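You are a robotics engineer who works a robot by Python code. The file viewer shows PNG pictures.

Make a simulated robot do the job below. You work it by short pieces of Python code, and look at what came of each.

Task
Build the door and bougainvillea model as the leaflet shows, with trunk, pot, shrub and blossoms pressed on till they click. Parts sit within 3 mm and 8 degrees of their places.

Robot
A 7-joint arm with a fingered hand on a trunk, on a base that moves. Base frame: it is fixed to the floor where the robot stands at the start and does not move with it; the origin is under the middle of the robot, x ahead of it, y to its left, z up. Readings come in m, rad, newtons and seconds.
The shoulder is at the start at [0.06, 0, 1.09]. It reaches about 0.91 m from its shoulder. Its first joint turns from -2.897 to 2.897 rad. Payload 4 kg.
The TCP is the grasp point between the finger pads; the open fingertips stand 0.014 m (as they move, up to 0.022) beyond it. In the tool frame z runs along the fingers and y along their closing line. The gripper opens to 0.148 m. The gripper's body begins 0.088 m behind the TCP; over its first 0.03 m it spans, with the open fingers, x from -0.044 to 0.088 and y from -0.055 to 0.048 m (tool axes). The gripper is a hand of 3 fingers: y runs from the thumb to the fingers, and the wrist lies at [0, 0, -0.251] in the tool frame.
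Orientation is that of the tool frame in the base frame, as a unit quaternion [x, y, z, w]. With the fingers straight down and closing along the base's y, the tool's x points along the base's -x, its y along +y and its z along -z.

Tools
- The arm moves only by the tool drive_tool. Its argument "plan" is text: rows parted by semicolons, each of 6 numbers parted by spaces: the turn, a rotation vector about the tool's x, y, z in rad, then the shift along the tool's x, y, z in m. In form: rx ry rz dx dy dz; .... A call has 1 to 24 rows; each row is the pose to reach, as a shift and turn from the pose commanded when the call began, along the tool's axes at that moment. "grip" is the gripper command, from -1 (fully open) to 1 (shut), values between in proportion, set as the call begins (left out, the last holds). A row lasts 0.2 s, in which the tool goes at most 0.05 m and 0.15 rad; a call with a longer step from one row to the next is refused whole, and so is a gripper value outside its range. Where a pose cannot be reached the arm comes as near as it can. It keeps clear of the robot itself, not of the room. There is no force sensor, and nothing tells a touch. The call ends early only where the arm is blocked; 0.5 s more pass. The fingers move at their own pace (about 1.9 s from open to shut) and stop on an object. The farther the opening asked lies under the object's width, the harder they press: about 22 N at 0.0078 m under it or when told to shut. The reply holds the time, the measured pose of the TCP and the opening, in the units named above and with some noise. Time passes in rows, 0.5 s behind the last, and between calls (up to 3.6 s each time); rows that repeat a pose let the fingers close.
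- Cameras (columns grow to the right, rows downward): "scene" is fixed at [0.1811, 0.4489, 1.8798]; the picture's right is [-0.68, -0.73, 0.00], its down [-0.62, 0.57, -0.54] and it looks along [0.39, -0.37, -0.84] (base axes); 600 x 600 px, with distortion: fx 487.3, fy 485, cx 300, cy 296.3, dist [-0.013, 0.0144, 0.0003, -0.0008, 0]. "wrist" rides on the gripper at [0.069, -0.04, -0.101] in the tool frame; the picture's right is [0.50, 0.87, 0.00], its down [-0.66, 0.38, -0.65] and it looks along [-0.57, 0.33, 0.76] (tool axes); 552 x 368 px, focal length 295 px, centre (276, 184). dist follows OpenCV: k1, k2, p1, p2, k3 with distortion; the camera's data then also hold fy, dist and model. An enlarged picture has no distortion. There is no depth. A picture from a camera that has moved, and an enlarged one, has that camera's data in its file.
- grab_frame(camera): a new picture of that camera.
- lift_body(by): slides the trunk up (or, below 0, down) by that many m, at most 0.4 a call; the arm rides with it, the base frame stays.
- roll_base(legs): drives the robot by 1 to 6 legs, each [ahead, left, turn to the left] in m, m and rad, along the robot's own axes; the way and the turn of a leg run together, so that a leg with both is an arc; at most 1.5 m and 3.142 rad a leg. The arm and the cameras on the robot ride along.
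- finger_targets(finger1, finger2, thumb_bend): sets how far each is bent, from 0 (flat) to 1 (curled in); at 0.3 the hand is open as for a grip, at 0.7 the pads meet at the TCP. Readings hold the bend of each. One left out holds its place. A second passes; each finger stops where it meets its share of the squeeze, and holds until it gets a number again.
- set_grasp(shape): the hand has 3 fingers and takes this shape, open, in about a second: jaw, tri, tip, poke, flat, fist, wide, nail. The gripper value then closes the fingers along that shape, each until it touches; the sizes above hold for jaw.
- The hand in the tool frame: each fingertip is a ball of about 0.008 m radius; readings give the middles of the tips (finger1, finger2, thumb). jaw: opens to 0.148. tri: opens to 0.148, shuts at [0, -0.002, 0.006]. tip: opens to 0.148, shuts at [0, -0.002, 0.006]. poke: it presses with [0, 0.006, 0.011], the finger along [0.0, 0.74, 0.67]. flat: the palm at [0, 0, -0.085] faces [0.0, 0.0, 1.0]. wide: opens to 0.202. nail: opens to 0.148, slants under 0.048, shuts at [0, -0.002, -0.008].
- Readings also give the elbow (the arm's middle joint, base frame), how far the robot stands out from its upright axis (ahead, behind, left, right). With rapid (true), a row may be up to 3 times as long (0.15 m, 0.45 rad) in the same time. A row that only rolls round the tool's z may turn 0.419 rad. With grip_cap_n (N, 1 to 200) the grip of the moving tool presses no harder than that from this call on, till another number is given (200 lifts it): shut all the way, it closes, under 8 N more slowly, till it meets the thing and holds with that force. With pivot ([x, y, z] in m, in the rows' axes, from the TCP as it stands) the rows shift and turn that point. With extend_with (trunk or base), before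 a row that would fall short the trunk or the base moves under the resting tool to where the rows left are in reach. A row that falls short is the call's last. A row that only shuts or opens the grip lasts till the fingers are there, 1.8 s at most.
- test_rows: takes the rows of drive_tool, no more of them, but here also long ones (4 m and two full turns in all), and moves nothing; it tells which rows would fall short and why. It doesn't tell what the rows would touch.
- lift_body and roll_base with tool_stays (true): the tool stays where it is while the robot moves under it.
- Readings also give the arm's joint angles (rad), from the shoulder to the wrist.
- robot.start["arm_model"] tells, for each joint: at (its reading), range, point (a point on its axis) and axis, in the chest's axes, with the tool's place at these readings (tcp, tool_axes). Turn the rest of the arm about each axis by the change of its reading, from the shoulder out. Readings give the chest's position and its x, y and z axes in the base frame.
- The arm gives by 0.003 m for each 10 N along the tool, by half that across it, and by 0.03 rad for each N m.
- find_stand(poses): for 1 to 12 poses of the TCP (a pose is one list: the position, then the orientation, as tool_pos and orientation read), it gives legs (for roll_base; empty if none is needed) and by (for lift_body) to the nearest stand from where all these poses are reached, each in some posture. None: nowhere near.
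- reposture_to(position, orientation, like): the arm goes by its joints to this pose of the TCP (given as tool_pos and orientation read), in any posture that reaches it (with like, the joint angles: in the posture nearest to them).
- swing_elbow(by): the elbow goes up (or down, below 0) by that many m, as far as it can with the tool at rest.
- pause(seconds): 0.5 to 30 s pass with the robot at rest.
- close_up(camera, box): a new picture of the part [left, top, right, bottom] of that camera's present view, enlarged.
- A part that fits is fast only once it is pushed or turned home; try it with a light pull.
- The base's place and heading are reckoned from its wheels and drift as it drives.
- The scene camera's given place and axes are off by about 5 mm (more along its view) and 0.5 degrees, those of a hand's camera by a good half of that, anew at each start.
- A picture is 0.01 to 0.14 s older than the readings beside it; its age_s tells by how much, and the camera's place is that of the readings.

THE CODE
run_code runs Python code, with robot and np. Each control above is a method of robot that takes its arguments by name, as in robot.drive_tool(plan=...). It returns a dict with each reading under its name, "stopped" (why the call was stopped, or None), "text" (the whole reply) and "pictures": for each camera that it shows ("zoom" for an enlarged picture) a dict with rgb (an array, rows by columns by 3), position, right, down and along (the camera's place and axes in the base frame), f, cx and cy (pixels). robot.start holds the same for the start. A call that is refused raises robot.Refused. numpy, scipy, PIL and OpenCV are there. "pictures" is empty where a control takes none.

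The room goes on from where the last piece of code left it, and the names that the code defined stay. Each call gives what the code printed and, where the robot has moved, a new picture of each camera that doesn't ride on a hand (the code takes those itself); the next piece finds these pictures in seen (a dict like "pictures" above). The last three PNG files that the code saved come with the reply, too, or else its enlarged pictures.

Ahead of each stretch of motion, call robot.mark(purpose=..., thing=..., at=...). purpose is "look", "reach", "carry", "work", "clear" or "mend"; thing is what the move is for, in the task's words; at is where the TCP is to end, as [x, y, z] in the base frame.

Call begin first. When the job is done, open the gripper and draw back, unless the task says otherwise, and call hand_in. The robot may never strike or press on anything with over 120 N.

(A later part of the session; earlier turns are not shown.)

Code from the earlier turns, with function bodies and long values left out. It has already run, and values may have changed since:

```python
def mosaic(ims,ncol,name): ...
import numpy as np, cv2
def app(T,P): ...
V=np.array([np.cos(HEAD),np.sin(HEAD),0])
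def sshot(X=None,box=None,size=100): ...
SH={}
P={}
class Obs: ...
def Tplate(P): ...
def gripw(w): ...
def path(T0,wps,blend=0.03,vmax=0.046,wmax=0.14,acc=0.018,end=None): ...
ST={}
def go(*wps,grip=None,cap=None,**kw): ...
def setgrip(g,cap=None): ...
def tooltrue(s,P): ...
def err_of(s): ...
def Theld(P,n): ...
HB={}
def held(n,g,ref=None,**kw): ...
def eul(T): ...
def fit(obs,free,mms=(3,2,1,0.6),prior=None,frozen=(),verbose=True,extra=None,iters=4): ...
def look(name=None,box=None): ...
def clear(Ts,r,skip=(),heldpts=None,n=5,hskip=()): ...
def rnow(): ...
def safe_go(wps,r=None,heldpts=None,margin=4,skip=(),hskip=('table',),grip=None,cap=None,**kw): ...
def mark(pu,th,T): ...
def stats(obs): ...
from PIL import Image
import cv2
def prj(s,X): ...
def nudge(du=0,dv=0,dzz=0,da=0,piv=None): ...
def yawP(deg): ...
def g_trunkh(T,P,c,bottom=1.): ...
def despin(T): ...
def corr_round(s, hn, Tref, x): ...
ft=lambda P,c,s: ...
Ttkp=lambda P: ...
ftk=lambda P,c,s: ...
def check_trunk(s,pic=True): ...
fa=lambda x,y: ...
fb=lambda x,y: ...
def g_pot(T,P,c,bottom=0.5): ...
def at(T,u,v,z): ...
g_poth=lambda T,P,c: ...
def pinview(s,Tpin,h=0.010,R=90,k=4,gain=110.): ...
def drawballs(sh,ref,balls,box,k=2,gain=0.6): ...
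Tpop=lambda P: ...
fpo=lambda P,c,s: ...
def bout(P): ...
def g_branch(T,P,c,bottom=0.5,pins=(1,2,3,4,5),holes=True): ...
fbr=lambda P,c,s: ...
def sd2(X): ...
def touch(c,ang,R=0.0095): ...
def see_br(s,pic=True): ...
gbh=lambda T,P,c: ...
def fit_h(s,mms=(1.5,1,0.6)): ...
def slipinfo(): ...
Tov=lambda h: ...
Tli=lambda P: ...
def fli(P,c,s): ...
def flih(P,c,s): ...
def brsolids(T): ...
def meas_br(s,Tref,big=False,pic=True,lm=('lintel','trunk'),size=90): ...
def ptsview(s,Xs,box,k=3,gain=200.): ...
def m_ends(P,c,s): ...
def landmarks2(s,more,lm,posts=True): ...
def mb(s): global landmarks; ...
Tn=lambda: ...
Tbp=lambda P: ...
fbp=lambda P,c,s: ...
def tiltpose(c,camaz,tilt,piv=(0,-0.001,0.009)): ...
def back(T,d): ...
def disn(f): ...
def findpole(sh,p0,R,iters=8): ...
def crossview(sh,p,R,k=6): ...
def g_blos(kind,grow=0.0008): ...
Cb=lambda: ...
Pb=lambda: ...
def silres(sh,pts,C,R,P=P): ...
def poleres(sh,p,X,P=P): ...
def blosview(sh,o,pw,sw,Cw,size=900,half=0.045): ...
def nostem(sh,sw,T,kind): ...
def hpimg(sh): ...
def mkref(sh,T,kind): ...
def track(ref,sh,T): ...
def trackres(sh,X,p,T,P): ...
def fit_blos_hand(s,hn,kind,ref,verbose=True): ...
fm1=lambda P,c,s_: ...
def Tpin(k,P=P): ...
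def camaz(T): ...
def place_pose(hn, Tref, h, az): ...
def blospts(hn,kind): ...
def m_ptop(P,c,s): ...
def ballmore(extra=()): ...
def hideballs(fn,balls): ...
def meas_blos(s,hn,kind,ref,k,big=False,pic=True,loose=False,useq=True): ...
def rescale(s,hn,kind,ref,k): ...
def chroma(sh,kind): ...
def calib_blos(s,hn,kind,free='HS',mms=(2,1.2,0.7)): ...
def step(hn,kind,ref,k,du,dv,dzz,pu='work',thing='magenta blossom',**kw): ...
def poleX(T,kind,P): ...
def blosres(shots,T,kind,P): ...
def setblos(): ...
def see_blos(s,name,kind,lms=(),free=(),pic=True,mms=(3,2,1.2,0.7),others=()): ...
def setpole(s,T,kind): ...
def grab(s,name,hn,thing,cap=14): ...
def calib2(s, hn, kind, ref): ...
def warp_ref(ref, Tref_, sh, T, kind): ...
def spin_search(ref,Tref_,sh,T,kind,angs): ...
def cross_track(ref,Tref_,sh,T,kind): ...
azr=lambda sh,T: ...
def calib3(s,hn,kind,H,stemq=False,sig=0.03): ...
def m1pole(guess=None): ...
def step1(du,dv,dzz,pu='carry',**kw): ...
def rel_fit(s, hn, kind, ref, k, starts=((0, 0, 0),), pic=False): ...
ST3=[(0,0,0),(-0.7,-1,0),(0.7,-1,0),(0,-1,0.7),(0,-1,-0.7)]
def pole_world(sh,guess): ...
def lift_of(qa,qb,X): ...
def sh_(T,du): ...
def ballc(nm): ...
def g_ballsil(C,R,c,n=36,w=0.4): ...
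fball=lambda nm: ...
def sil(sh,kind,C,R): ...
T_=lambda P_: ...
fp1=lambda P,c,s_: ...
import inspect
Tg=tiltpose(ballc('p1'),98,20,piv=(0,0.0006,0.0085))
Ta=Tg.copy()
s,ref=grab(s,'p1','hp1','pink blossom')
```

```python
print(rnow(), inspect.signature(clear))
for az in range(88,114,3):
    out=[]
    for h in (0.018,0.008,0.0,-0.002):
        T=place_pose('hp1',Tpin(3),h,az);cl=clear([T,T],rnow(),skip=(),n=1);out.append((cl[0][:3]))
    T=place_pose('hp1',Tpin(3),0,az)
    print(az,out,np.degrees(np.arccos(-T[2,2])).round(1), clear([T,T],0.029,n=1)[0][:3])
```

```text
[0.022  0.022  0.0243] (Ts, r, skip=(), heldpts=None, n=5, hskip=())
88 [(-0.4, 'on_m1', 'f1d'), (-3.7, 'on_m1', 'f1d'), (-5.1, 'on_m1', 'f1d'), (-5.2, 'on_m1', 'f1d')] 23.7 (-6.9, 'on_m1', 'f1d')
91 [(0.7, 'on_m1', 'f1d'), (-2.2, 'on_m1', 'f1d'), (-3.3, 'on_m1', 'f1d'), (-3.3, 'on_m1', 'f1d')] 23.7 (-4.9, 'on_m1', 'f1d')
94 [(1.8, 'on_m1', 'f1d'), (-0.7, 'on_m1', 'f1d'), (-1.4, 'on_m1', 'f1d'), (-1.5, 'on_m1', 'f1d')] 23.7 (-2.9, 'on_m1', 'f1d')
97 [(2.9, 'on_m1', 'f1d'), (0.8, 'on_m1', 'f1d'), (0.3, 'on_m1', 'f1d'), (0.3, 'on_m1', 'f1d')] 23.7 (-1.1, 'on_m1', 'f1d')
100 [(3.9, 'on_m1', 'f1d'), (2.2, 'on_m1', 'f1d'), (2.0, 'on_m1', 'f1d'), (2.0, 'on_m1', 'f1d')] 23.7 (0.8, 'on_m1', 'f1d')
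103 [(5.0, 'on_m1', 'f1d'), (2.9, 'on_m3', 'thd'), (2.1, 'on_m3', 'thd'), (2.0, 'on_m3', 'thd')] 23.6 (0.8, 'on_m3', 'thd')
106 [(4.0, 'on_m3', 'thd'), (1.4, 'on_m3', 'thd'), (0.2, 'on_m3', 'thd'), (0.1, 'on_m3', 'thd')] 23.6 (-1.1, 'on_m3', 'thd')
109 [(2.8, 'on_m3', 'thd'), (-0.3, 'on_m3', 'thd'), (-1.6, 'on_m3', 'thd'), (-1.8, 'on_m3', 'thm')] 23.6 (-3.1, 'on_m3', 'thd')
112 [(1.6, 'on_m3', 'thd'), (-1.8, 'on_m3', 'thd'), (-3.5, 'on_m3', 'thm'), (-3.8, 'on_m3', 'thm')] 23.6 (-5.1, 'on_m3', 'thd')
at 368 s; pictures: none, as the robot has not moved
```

```python
print(type(SH))
L_=list(SH.values()) if isinstance(SH,dict) else SH
for sh_ in L_:
    if str(sh_['id']).startswith('w') and int(sh_['id'][1:])>=183:
        print(sh_['id'],(sh_['cmd'][:3,3]).round(3),round(camaz(sh_['cmd'])),(Tplate(P)[:3,:3].T@(tooltrue(sh_,P)[:3,3]-sh_['cmd'][:3,3])*1000).round(2),eul(err_of(sh_))[3:])
```

```text
<class 'dict'>
Traceback (most recent call last):
  File "code323", line 4, in <module>
    if str(sh_['id']).startswith('w') and int(sh_['id'][1:])>=183:
           ~~~^^^^^^
KeyError: 'id'
at 368 s; pictures: none, as the robot has not moved
```

```python
for k_,sh_ in SH.items():
    if isinstance(sh_,dict) and str(sh_.get('id','')).startswith('w') and sh_['id'][1:].isdigit() and int(sh_['id'][1:])>=183:
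        print(sh_['id'],(sh_['cmd'][:3,3]).round(3),round(camaz(sh_['cmd'])),(Tplate(P)[:3,:3].T@(tooltrue(sh_,P)[:3,3]-sh_['cmd'][:3,3])*1000).round(2),eul(err_of(sh_))[3:])
```

```text
w183 [ 0.652 -0.094  1.103] 80 [-0.88  2.41 -2.82] [ 0.07  0.43 -0.28]
w184 [ 0.652 -0.094  1.099] 80 [-0.81  2.49 -2.64] [ 0.03  0.54 -0.3 ]
w185 [ 0.652 -0.094  1.097] 80 [-0.8   2.52 -1.49] [ 0.    0.48 -0.29]
w186 [ 0.652 -0.094  1.095] 80 [-1.04  2.78 -0.48] [-0.02  0.45 -0.3 ]
w187 [ 0.652 -0.094  1.093] 80 [-0.77  2.81  1.1 ] [-0.07  0.45 -0.38]
w188 [ 0.652 -0.094  1.1  ] 80 [-0.33  3.78 -2.94] [ 0.14  0.19 -0.43]
w189 [ 0.652 -0.094  1.097] 80 [-0.64  2.91 -1.87] [-0.04  0.38 -0.35]
w190 [0.479 0.154 0.95 ] 80 [ 0.82  1.57 -4.  ] [-0.33  0.5  -0.18]
w191 [0.469 0.152 0.905] 80 [ 1.59  1.84 -3.95] [-0.26  0.46 -0.17]
w192 [0.469 0.152 0.905] 80 [ 1.58 -1.88 -3.3 ] [-0.23  0.48 -0.17]
w193 [0.563 0.037 1.118] 80 [-0.44  0.65 -4.71] [ 0.18  0.49 -0.53]
w194 [0.563 0.037 1.118] 80 [-0.33  0.81 -4.83] [ 0.03  0.46 -0.57]
w195 [0.563 0.039 1.112] 80 [-0.81  1.17 -3.85] [-0.23  0.73 -0.32]
w196 [0.562 0.038 1.11 ] 80 [-1.09  1.56 -3.93] [-0.06  0.59 -0.49]
w197 [0.562 0.038 1.11 ] 80 [ 0.05  2.08 -3.26] [-0.04  0.57 -0.32]
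w198 [0.561 0.038 1.109] 80 [-0.19  1.83 -2.85] [-0.04  0.58 -0.36]
w199 [0.561 0.038 1.108] 80 [-0.45  1.98 -2.83] [-0.05  0.57 -0.36]
w200 [0.561 0.038 1.104] 80 [ 0.03  2.15 -3.2 ] [-0.02  0.55 -0.38]
w201 [0.561 0.039 1.102] 80 [-0.34  1.89 -2.4 ] [-0.04  0.54 -0.32]
w202 [0.561 0.038 1.1  ] 80 [-0.55  1.78 -2.22] [-0.07  0.53 -0.36]
w203 [0.561 0.038 1.099] 80 [-0.14  1.94 -2.06] [-0.02  0.48 -0.3 ]
w204 [0.561 0.038 1.098] 80 [ 0.01  2.02 -1.44] [-0.05  0.45 -0.29]
w205 [0.561 0.038 1.097] 80 [-0.9   1.53 -0.59] [-0.13  0.64 -0.32]
w206 [0.561 0.038 1.096] 80 [-0.97 -1.31 -0.11] [-0.4   0.65 -0.33]
w207 [0.561 0.038 1.101] 80 [-0.44  1.9  -3.63] [-0.07  0.59 -0.35]
w208 [0.561 0.038 1.102] 80 [ 0.42  0.8  -2.01] [-0.19  0.57 -0.32]
w209 [0.561 0.039 1.099] 80 [ 1.   -0.68 -2.08] [-0.16  0.65 -0.2 ]
w210 [0.557 0.084 1.147] 88 [-1.55  0.03 -1.82] [-0.14  0.7  -0.14]
w211 [0.49  0.232 1.145] 88 [0. 0. 0.] [-0.09  0.63 -0.21]
w212 [0.546 0.31  0.95 ] 92 [ 3.76  3.12 -1.  ] [-0.07  0.94 -0.22]
w213 [0.534 0.308 0.902] 92 [ 2.57  2.98 -1.87] [-0.2   0.68 -0.2 ]
w214 [0.534 0.308 0.902] 92 [ 1.2   0.99 -1.8 ] [-0.21  0.71 -0.19]
w215 [ 0.594 -0.003  1.115] 73 [1.12 1.69 1.02] [ 0.1   0.52 -0.17]
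w216 [ 0.592 -0.002  1.105] 73 [0.7  1.86 0.49] [ 0.01  0.56 -0.3 ]
w217 [ 0.591 -0.003  1.102] 73 [1.59 2.01 1.83] [ 0.21  0.49 -0.22]
w218 [ 0.591 -0.002  1.102] 73 [1.24 2.09 1.31] [ 0.18  0.46 -0.13]
w219 [ 0.591 -0.002  1.096] 73 [1.17 2.   2.58] [ 0.16  0.4  -0.27]
w220 [ 0.591 -0.002  1.089] 73 [1.28 1.86 5.72] [ 0.07  0.55 -0.38]
w221 [ 0.591 -0.002  1.097] 73 [-0.13  1.24  1.02] [-0.12  0.78 -0.29]
w222 [ 0.591 -0.002  1.093] 73 [-0.56  1.23  3.78] [-0.14  0.69 -0.44]
w223 [0.563 0.199 0.94 ] 98 [ 1.8   4.03 -1.83] [-0.32  0.58  0.06]
w224 [0.554 0.194 0.898] 98 [ 2.36  3.85 -0.04] [-0.24  0.69  0.  ]
w225 [0.554 0.194 0.898] 98 [0.91 2.41 0.83] [-0.21  0.72 -0.01]
at 368 s; pictures: none, as the robot has not moved
```

```python
Tt=place_pose('hp1',Tpin(3),0.021,101.5);print(clear([Tt,Tt],rnow(),n=1)[:3])
comp=Tplate(P)[:3,:3]@np.array([0.3,1.8,-1.5])/1000
Ta=Tt.copy();Ta[:3,3]-=comp
T0=ST['cmd'];Tu=T0.copy();Tu[2,3]+=0.10
Th=Ta.copy();Th[2,3]+=0.055
Tm=Ta.copy();Tm[:3,3]=0.45*T0[:3,3]+0.55*Ta[:3,3]+0.03*V;Tm[2,3]=Th[2,3]+0.015
Tu2=T0.copy();Tu2[2,3]=Th[2,3]-0.02
wps=[Tu2,Th+0,Ta]
Tk=Th.copy();Tk[:3,3]+=0.03*V;Tk[2,3]+=0.012
for wps in ([Tu2,Th,Ta],[Tu2,Tk,Th,Ta]):
    Ts=path(T0,wps,blend=0.03);print(len(Ts),clear([T0]+Ts,rnow(),skip=('table',),heldpts=blospts('hp1','p'),hskip=('table',),n=4))
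```

```text
[(5.3, 'on_m1', 'f1d', np.float64(1.0))]
14 [(5.4, 'on_m1', 'f1d', np.float64(1.0)), (5.8, 'on_m3', 'thd', np.float64(1.0)), (13.8, 'branch', 'held', np.float64(1.0)), (25.0, 'postL', 'held', np.float64(1.0))]
15 [(5.4, 'on_m1', 'f1d', np.float64(1.0)), (5.8, 'on_m3', 'thd', np.float64(1.0)), (13.8, 'branch', 'held', np.float64(1.0)), (25.0, 'postL', 'held', np.float64(1.0))]
at 368 s; pictures: none, as the robot has not moved
```

```python
mark('carry','pink blossom',Ta)
safe_go([Tu2,Th,Ta],heldpts=blospts('hp1','p'),skip=('table',),margin=4,blend=0.03)
s=meas_blos(look(),'hp1','p',ref,3,big=True,useq=False)
```

```text
clear [(5.4, 'on_m1', 'f1d', 1.0), (5.8, 'on_m3', 'thd', 1.0), (13.8, 'branch', 'held', 1.0), (25.0, 'postL', 'held', 1.0)]
t 371.4 pos [0.6276, -0.0476, 1.1186] w 0.0339 q [0.147, 0.548, -0.161, 1.169, -0.093, 1.799, 1.609] chest z 1.0897 stopped None
wrist [ 0.49  1.38 25.37  1.97 -0.12] both [ 0.48  1.31 25.27  1.93 -0.17] pole q [0.84 0.54] False 
  branch [  0.33   0.17 165.22  -0.     0.17  -0.21] lintel [np.float64(0.06), np.float64(-0.24), np.float64(1.02)] 
  centre in tool [ 0.31 -0.74  8.24] hand-cmd (plate axes) [0.93 1.94 2.09] stem z over plate 200.91 74 [(0.08, 138), (0.08, 32), (0.12, 32), (0.05, 5), (0.05, 32), (0.21, 26), (0.11, 25)]
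at 371 s; pictures: scene, m.png
```

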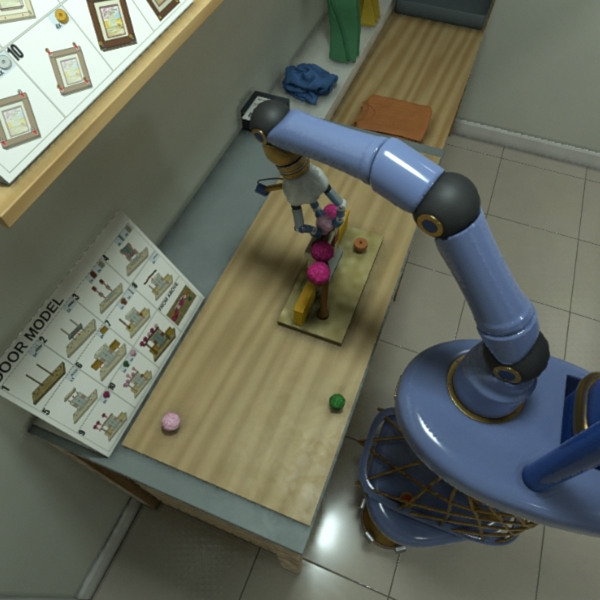

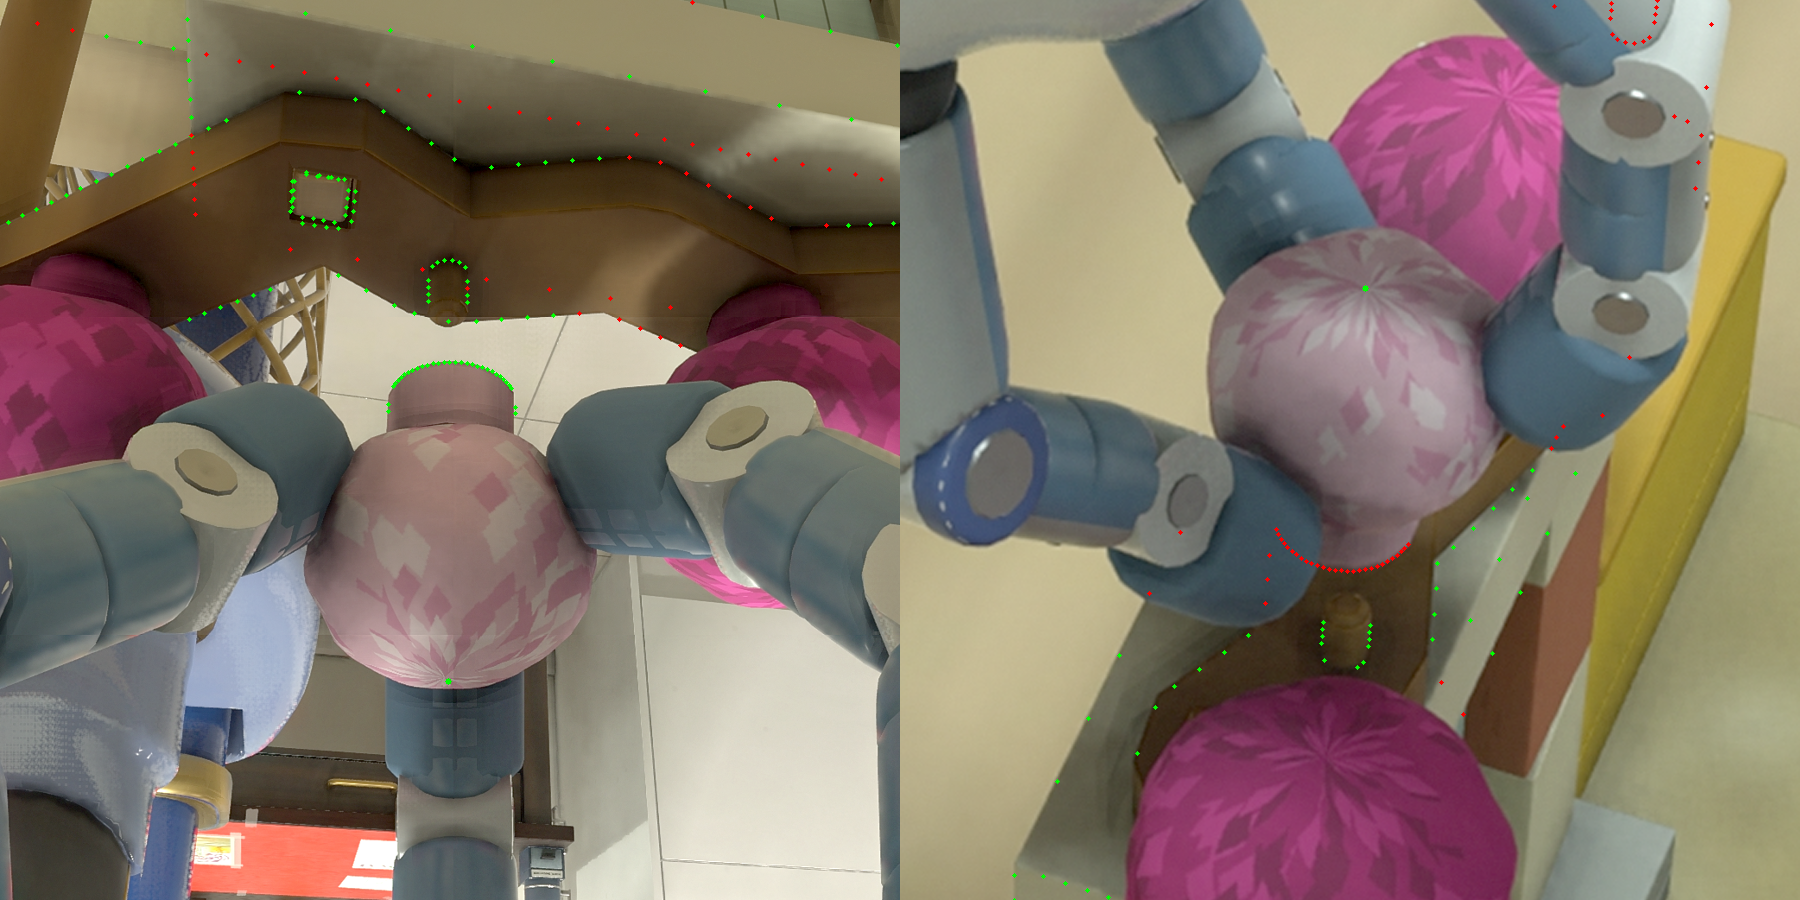

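```python
q=s['q'];Tw=tooltrue(s,P)@Theld(P,'hp1')
Image.fromarray(np.hstack([blosview(q,[],None,None,app(Tw,np.array([0,0,0.002])),size=800,half=0.018),blosview(s,[],None,None,app(Tw,np.array([0,0,0.002])),size=800,half=0.018)])).save('a.png')
```

```text
at 371 s; pictures: a.png
```

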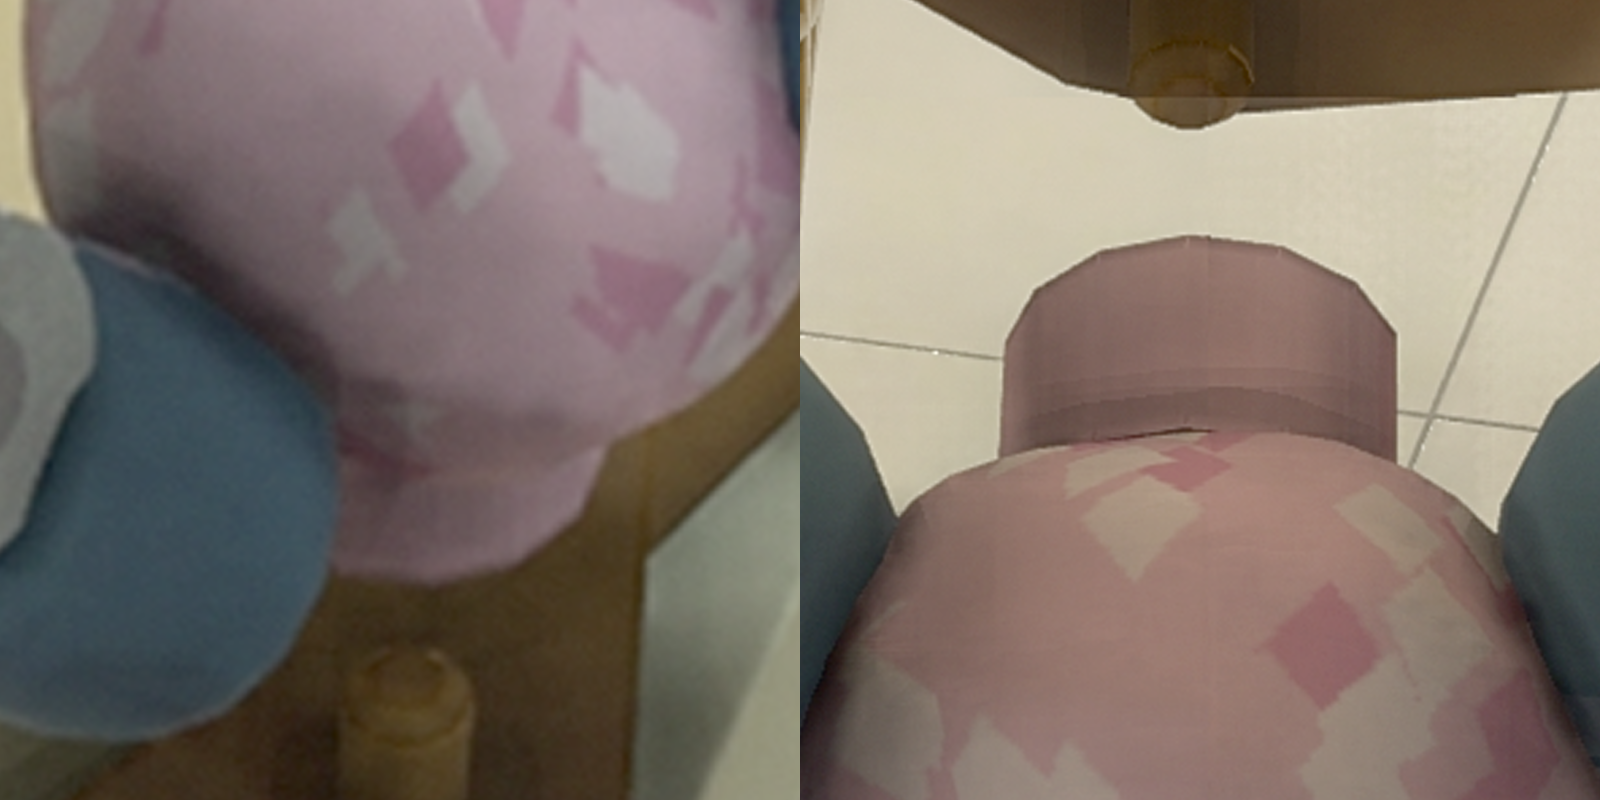

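```python
def notblue(sh,f):
    im=cv2.GaussianBlur(sh['rgb'].astype(np.float32),(0,0),1.5);m=((im[...,2]>im[...,0]*1.15)&(im[...,2]>im[...,1]*1.02)).astype(np.uint8);m=cv2.dilate(m,np.ones((13,13),np.uint8))
    def g(P,c,s_):
        L=[]
        for l in f(P,c,s_):
            p=np.round(prj(sh,l[0])[0]).astype(int);p[:,0]=p[:,0].clip(0,m.shape[1]-1);p[:,1]=p[:,1].clip(0,m.shape[0]-1)
            L.append((l[0],l[1],l[2]&(m[p[:,1],p[:,0]]==0),l[3]))
        return L
    return g
def calib4(s,hn,kind,free='H',mms=(1.5,1,0.6),pic=True):
    hp=['%s_%d'%(hn,i) for i in range(6)];Tw=lambda P_:tooltrue(s,P_)@Theld(P_,hn);q=s['q'];P.update(polex=0.,poley=0.)
    pq=findpole(q,findpole(q,prj(q,poleX(Tw(P),kind,P))[0],24),18);pw=s['bl'][2]
    ob=[Obs(s,held(hn,g_blos(kind,0.0003))),Obs(chroma(q,kind),notblue(q,held(hn,g_blos(kind,0.0003),ref=s)))]
    pr={n:(P[n],0.003 if i<3 else 0.05) for i,n in enumerate(hp)};pr.update({kind+n:(P[kind+n],0.001) for n in free})
    fit(ob,hp+[kind+n for n in free],mms=mms,prior=pr,extra=lambda P_:blosres([(s,pw,None),(q,pq,None)],Tw(P_),kind,P_),verbose=False)
    Xp=poleX(Tw(P),kind,P);print('pole res',(poleres(s,pw,Xp)*1000).round(2),(poleres(q,pq,Xp)*1000).round(2),'H,S',round(P[kind+'H']*1000,2),round(P[kind+'S']*1000,2),stats(ob))
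    if pic: mosaic([blosview(s,ob[:1],pw,None,app(Tw(P),np.array([0,0,0.015])),size=800,half=0.035),blosview(q,ob[1:],pq,None,app(Tw(P),np.array([0,0,0.015])),size=800,half=0.035)],2,'m.png')
    return mkref(s,Tw(P),kind)
Psave=dict(P);HBsave=HB['hp1'].copy()
P['pS']=0.00886
for fr in ('HS','H'):
    P['pS']=0.00886
    ref_=calib4(s,'hp1','p',fr);print(eul(despin(np.linalg.inv(Tpin(3))@tooltrue(s,P)@Theld(P,'hp1')))[:5])
```

```text
pole res [-0.04 -0.05] [ 0.12 -0.31] H,S 42.5 8.86 [(0.04, 32), (0.07, 16)]
[ 0.51  0.82 24.96  0.56  0.06]
pole res [-0.04 -0.05] [ 0.1  -0.32] H,S 42.51 8.86 [(0.04, 32), (0.07, 16)]
[ 0.51  0.81 24.96  0.53  0.05]
at 371 s; pictures: m.png
```

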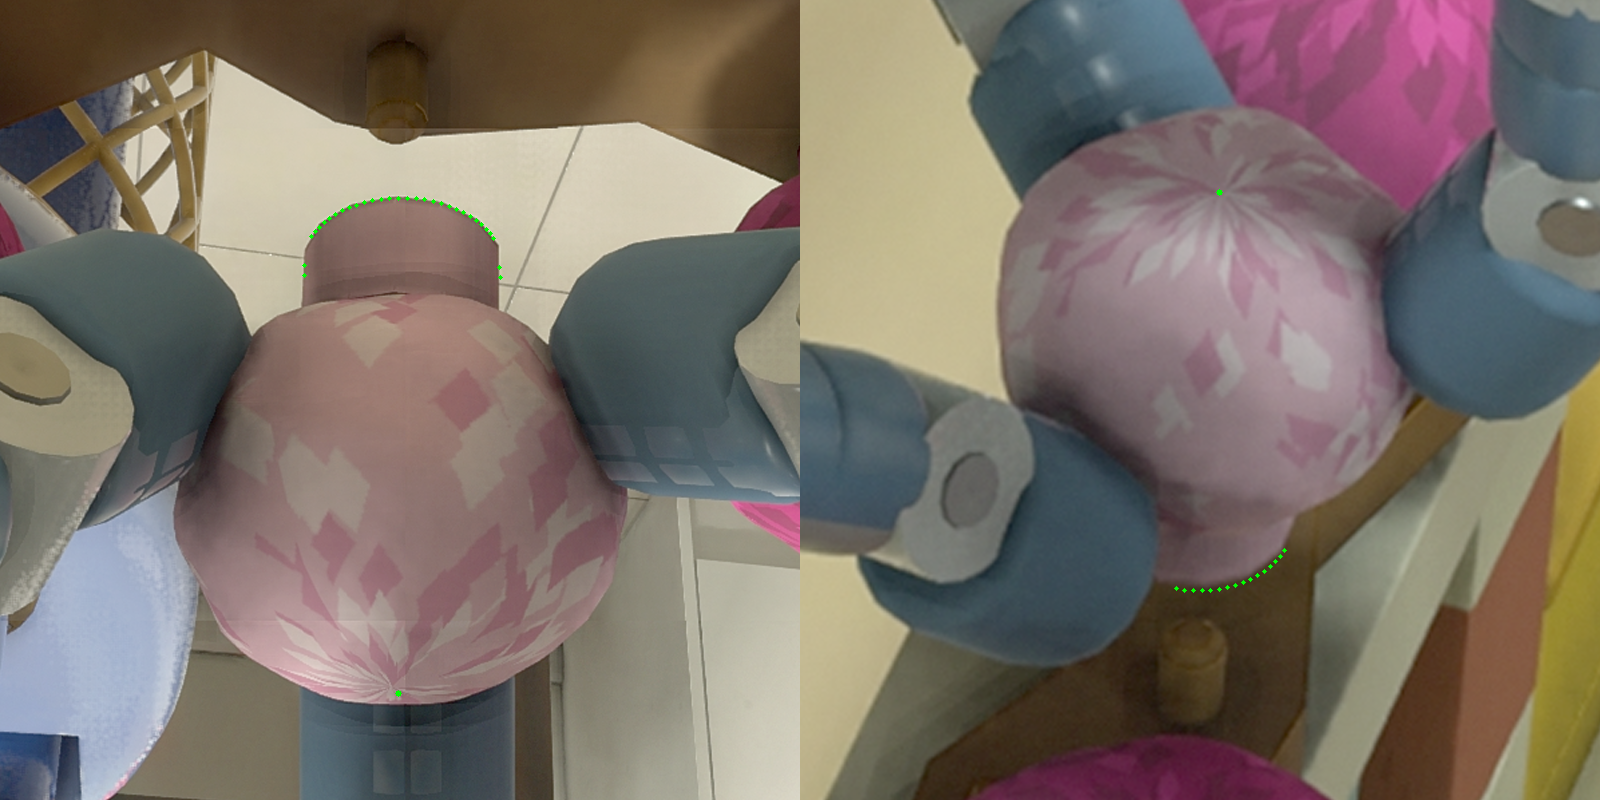

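```python
src=inspect.getsource(calib4).replace("Obs(chroma(q,kind),","Obs(chroma(q,kind) if chrom else q,").replace("pic=True)","pic=True,chrom=False)")
exec(src)
for fr in ('HS','H'):
    P['pS']=0.00886
    ref_=calib4(s,'hp1','p',fr);print(eul(despin(np.linalg.inv(Tpin(3))@tooltrue(s,P)@Theld(P,'hp1')))[:5])
print((app(Theld(P,'hp1'),np.array([0,0,P['pC']]))*1000).round(2))
```

```text
pole res [-0.04 -0.05] [ 0.06 -0.34] H,S 42.3 8.82 [(0.04, 32), (0.13, 16)]
[ 0.45  1.19 25.19  0.98  0.14]
pole res [-0.04 -0.05] [ 0.05 -0.35] H,S 42.26 8.86 [(0.04, 32), (0.13, 16)]
[ 0.45  1.19 25.24  0.96  0.13]
[ 0.59 -0.73  8.16]
at 371 s; pictures: m.png
```

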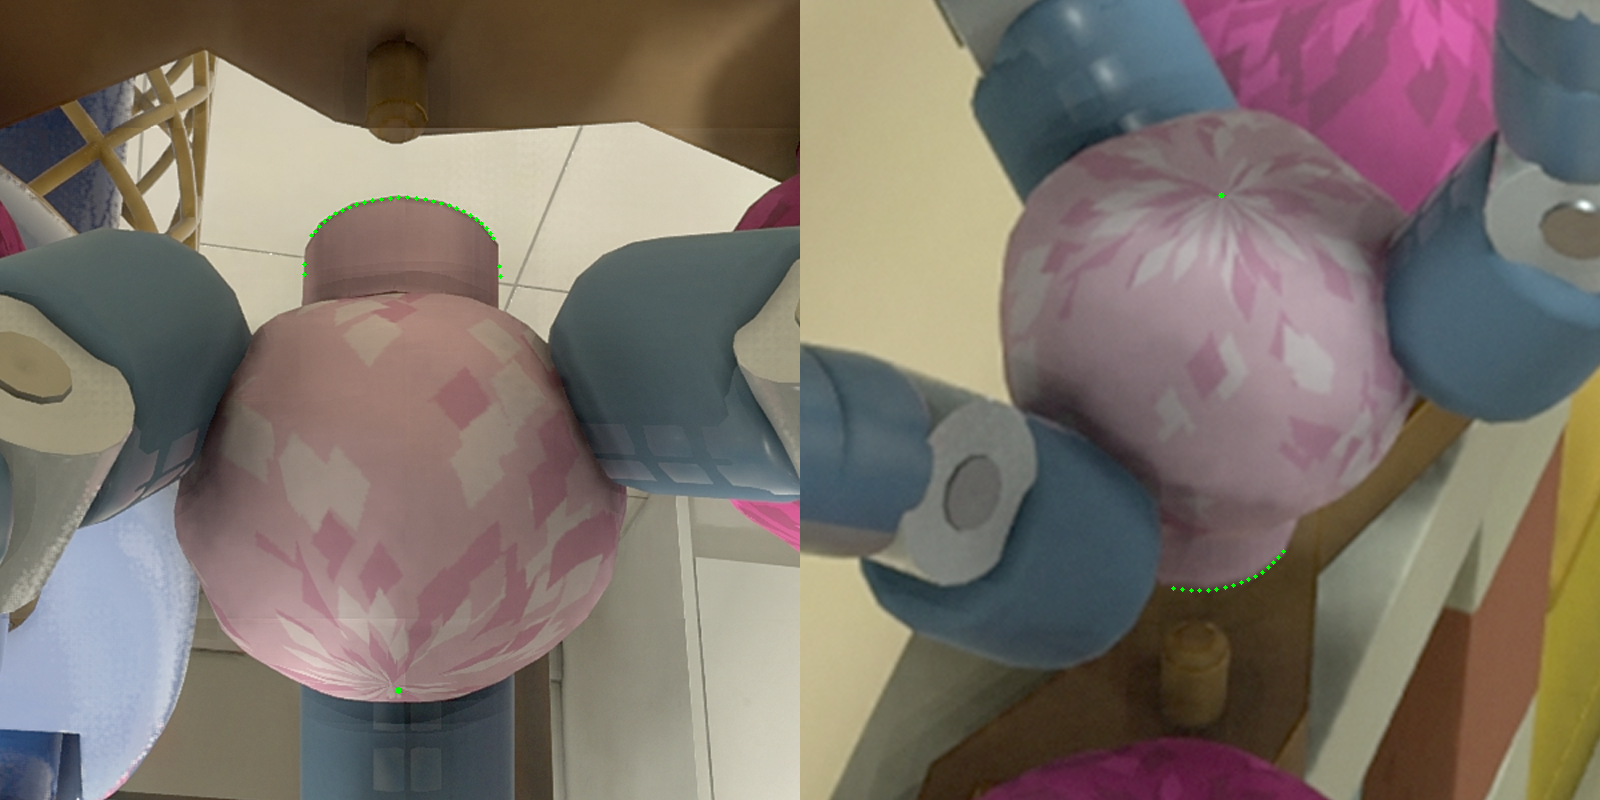

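```python
ref=ref_
s['off']=despin(np.linalg.inv(Tpin(3))@tooltrue(s,P)@Theld(P,'hp1'))
Ta=corr_round(s,'hp1',Tpin(3),[0,0,10.4,0.6,0,0]);mark('carry','pink blossom',Ta)
go(Ta)
s=meas_blos(look(),'hp1','p',ref,3,useq=False)
print(clear([tooltrue(s,P)]*2,rnow(),n=1)[:3])
```

```text
t 372.3 pos [0.6254, -0.0482, 1.1046] w 0.0337 q [0.143, 0.545, -0.161, 1.22, -0.091, 1.752, 1.616] chest z 1.0897 stopped None
wrist [-0.43 -0.27 10.6   0.84  0.2 ] both [-0.42 -0.38 10.49  0.78  0.14] pole q [-0.28 -0.27] False 
  branch [  0.29   0.2  165.21  -0.03   0.2   -0.31] lintel [np.float64(0.07), np.float64(-0.26), np.float64(0.21)] 
  centre in tool [ 0.53 -0.9   8.05] hand-cmd (plate axes) [0.74 1.51 2.1 ] stem z over plate 186.13 139 [(0.06, 127), (0.06, 38), (0.15, 32), (0.01, 3), (0.03, 30), (0.18, 10), (0.12, 20)]
[(2.7, 'on_m1', 'f1d', np.float64(0.0))]
at 372 s; pictures: scene, m.png
```

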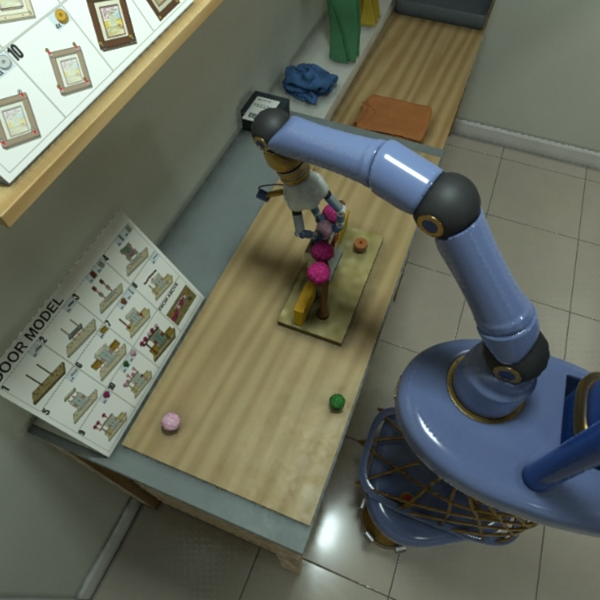

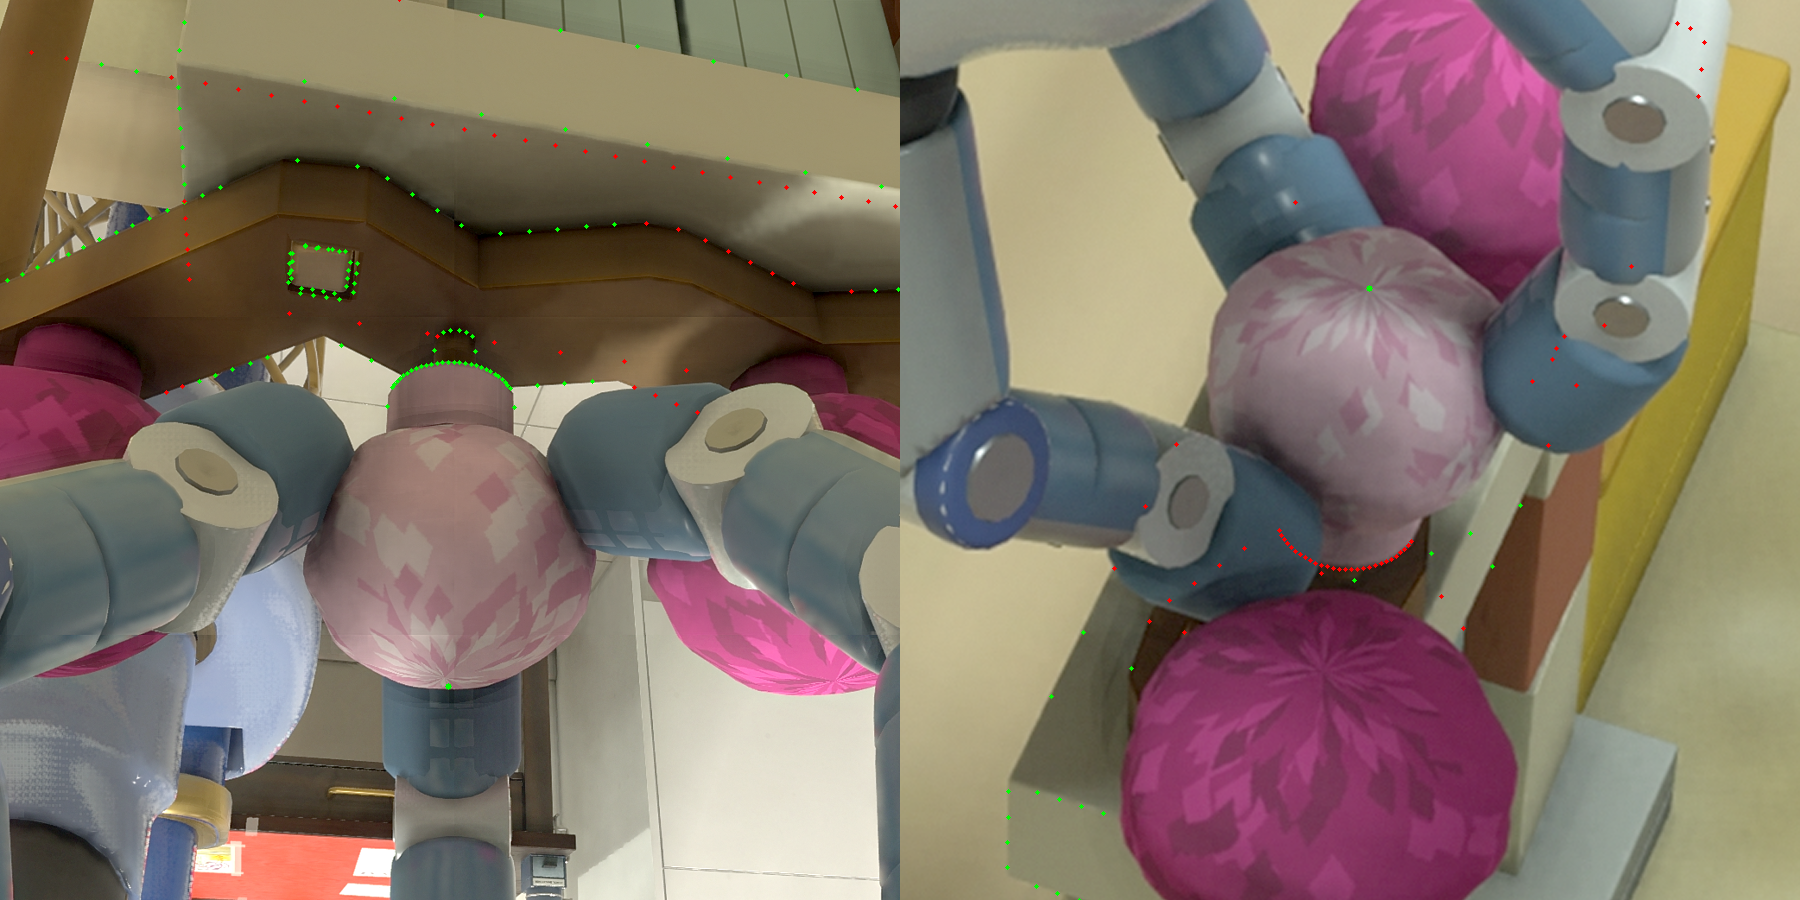

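```python
s=step('hp1','p',ref,3,0.5,0.4,-4.6,pu='carry',thing='pink blossom',useq=False)
```

```text
t 372.9 pos [0.626, -0.0474, 1.0997] w 0.0334 q [0.141, 0.553, -0.162, 1.222, -0.094, 1.747, 1.62] chest z 1.0897 stopped None
wrist [-0.13  0.03  5.83  0.3   0.65] both [-0.12 -0.11  5.71  0.25  0.59] pole q [-0.09 -0.22] False 
  branch [  0.25   0.08 165.17  -0.02   0.18  -0.26] lintel [np.float64(0.0), np.float64(-0.27), np.float64(0.89)] 
  centre in tool [ 0.73 -0.75  8.2 ] hand-cmd (plate axes) [0.4  1.43 2.03] stem z over plate 181.3 138 [(0.05, 111), (0.08, 39), (0.11, 32), (0.04, 3), (0.04, 26), (0.22, 8), (0.15, 18)]
at 373 s; pictures: scene, a.png
```

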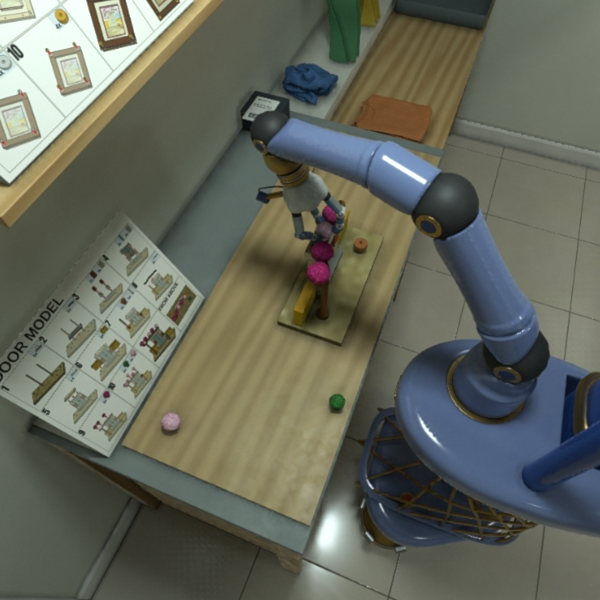

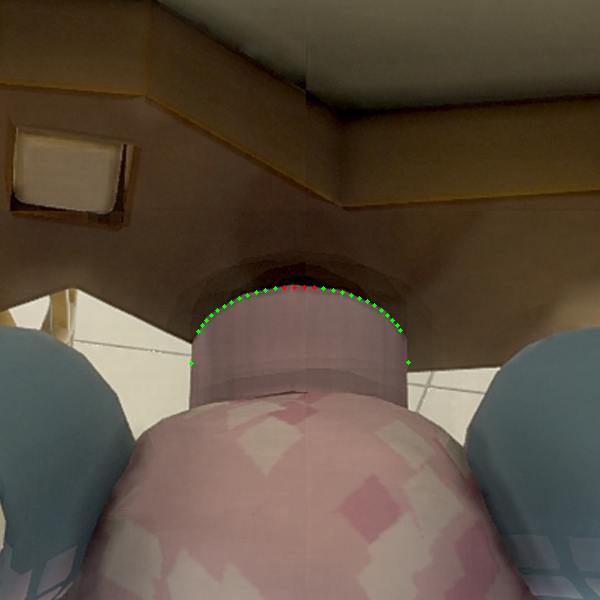

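```python
s=step('hp1','p',ref,3,0.1,0.1,-6.8,pu='work',thing='pink blossom',useq=False)
```

```text
t 373.5 pos [0.6271, -0.0485, 1.0953] w 0.0336 q [0.141, 0.557, -0.162, 1.236, -0.093, 1.731, 1.621] chest z 1.0898 stopped None
wrist [-0.04  0.09  0.18 -0.33  0.69] both [-0.03 -0.12  0.01 -0.35  0.59] pole q [-0.05 -0.34] False 
  branch [  0.32   0.07 165.15  -0.04   0.22  -0.33] lintel [np.float64(0.06), np.float64(-0.2), np.float64(-0.71)] 
  centre in tool [ 0.49 -0.62  8.09] hand-cmd (plate axes) [0.43 1.82 2.93] stem z over plate 175.61 121 [(0.06, 99), (0.08, 42), (0.15, 32), (0.03, 5), (0.04, 30), (0.17, 5), (0.15, 20)]
at 374 s; pictures: scene, a.png
```

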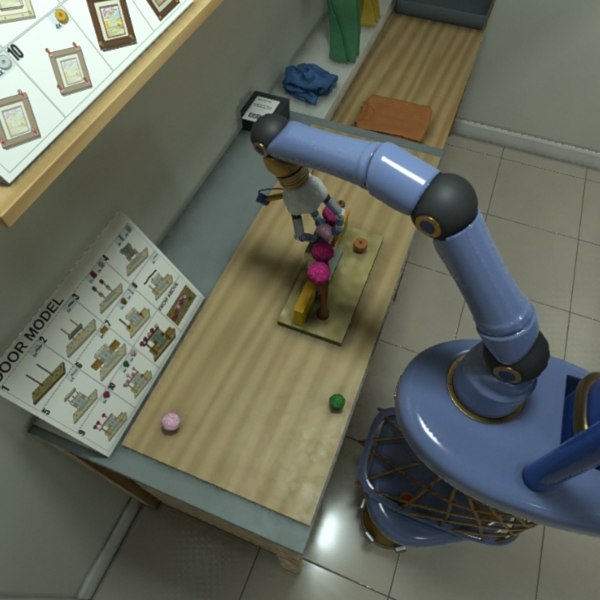

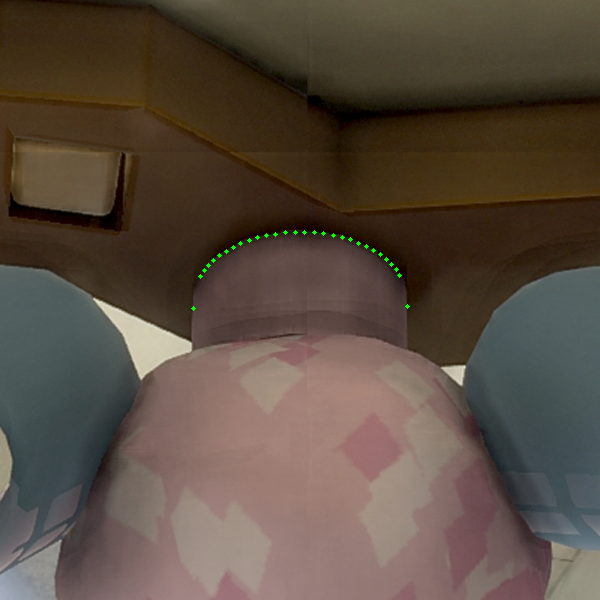

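```python
s=step('hp1','p',ref,3,0,0,-3.3,pu='work',thing='pink blossom',useq=False);qa=s['q'];sprev=s
```

```text
t 374.1 pos [0.6272, -0.0485, 1.0935] w 0.0337 q [0.168, 0.559, -0.117, 1.236, -0.11, 1.73, 1.639] chest z 1.0915 stopped None
wrist [-0.04  0.14  0.22 -0.36  0.72] both [-0.02 -0.07  0.06 -0.37  0.64] pole q [ 0.29 -0.25] False 
  branch [  0.19   0.07 165.17  -0.13   0.18  -0.22] lintel [np.float64(-0.11), np.float64(-0.26), np.float64(2.03)] 
  centre in tool [ 0.38 -0.37  7.46] hand-cmd (plate axes) [0.17 1.77 5.62] stem z over plate 175.66 125 [(0.06, 100), (0.05, 41), (0.07, 32), (0.05, 4), (0.04, 30), (0.25, 11), (0.19, 19)]
at 374 s; pictures: scene, a.png
```

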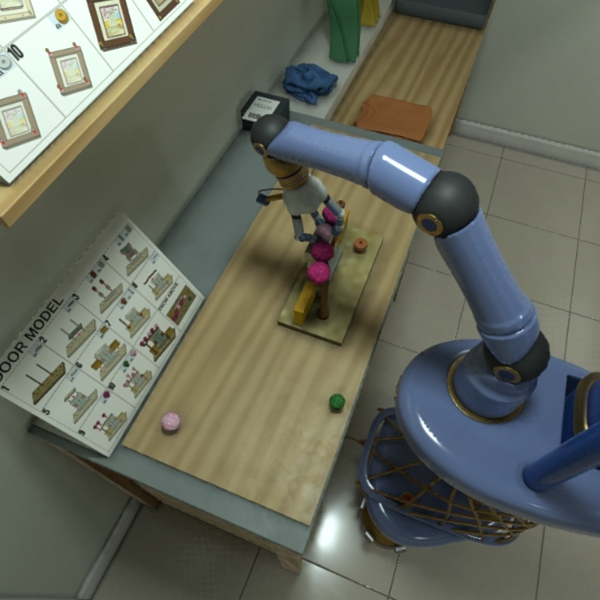

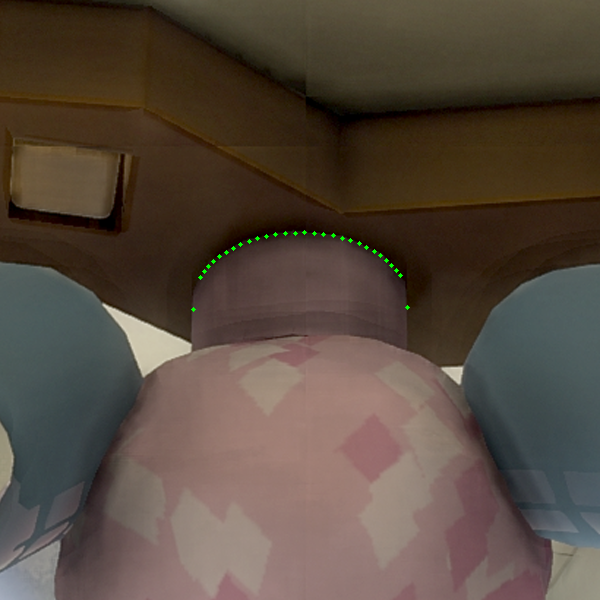

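```python
T=nudge(0,0,6.8);mark('work','pink blossom',T);go(T)
s=look();qb=sshot(app(Tpin(3),np.array([0,0,0.012])),size=66)
X2=app(Tpin(2),np.array([0,0,P['mH']]));X3=app(Tpin(3),np.array([0,0,P['pH']]))
lift_of(qa,qb,X2);lift_of(qa,qb,X3)
rel_fit(s,'hp1','p',ref,3,ST3,pic=True)
```

```text
t 374.6 pos [0.6277, -0.0471, 1.0941] w 0.0332 q [0.168, 0.555, -0.119, 1.232, -0.112, 1.737, 1.637] chest z 1.091 stopped None
image up 0.48 right 0.6 (1 mm lift gives 0.54 )
image up 0.42 right 0.53 (1 mm lift gives 0.54 )
blossom on pin [-0.17  0.18  0.39 -0.13  0.77] score 92 [(0.05, 112)] branch vs plate [  0.09   0.97 166.46   0.15   0.03   0.09]
at 375 s; pictures: scene, a.png
```

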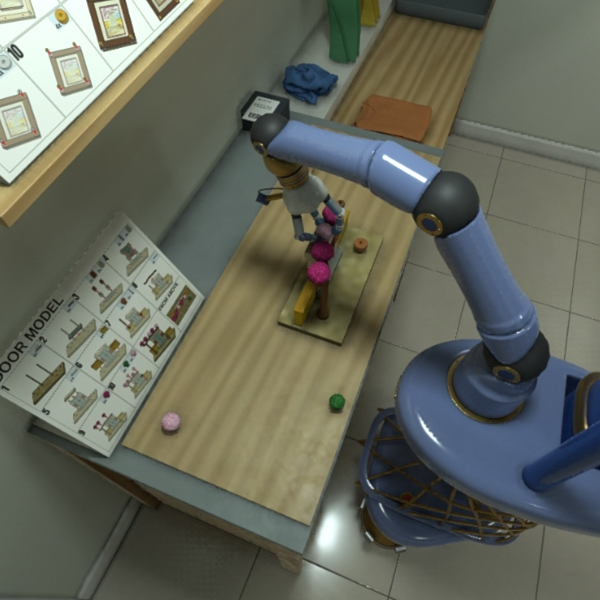

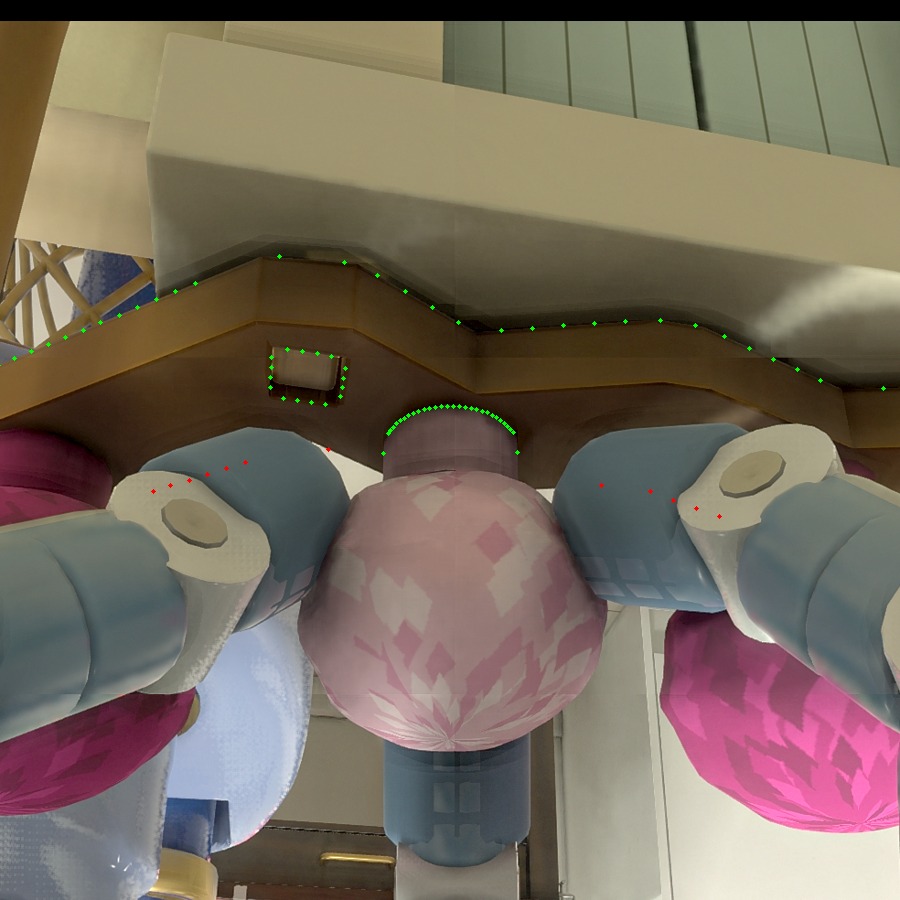

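```python
T=nudge(0,0,-3.4);mark('work','pink blossom',T);go(T)
s=meas_blos(look(),'hp1','p',ref,3,pic=False,useq=False)
Tt=tooltrue(s,P)
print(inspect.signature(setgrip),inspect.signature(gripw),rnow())
for r_ in (0.0255,0.027,0.029):
    print(r_,[clear([back(Tt,d)]*2,r_,n=1)[0][:3] for d in (0,0.005,0.01,0.02,0.03,0.045)])
```

```text
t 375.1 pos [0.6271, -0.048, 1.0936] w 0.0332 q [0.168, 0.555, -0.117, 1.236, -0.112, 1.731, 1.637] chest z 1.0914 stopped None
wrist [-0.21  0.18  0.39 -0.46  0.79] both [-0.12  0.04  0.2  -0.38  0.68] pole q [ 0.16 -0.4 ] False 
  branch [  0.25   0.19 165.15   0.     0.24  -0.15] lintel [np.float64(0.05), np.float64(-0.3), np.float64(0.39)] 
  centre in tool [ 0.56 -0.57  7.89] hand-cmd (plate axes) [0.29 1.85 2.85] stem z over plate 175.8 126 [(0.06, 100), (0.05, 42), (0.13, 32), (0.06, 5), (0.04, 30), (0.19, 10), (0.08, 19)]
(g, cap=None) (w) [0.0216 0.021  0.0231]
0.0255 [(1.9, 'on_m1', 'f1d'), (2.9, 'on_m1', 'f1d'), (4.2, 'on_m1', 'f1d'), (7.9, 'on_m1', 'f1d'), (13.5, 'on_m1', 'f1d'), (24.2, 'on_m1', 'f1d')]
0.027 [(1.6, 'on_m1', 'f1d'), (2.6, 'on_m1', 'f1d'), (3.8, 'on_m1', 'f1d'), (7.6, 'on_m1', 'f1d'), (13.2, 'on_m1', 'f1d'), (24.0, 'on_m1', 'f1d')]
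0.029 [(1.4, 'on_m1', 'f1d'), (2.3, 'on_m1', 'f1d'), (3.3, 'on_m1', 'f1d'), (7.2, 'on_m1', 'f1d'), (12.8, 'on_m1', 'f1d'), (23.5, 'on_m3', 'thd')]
at 375 s; pictures: scene, 4697_zoom.png, 4698_zoom.png, 4699_zoom.png
```

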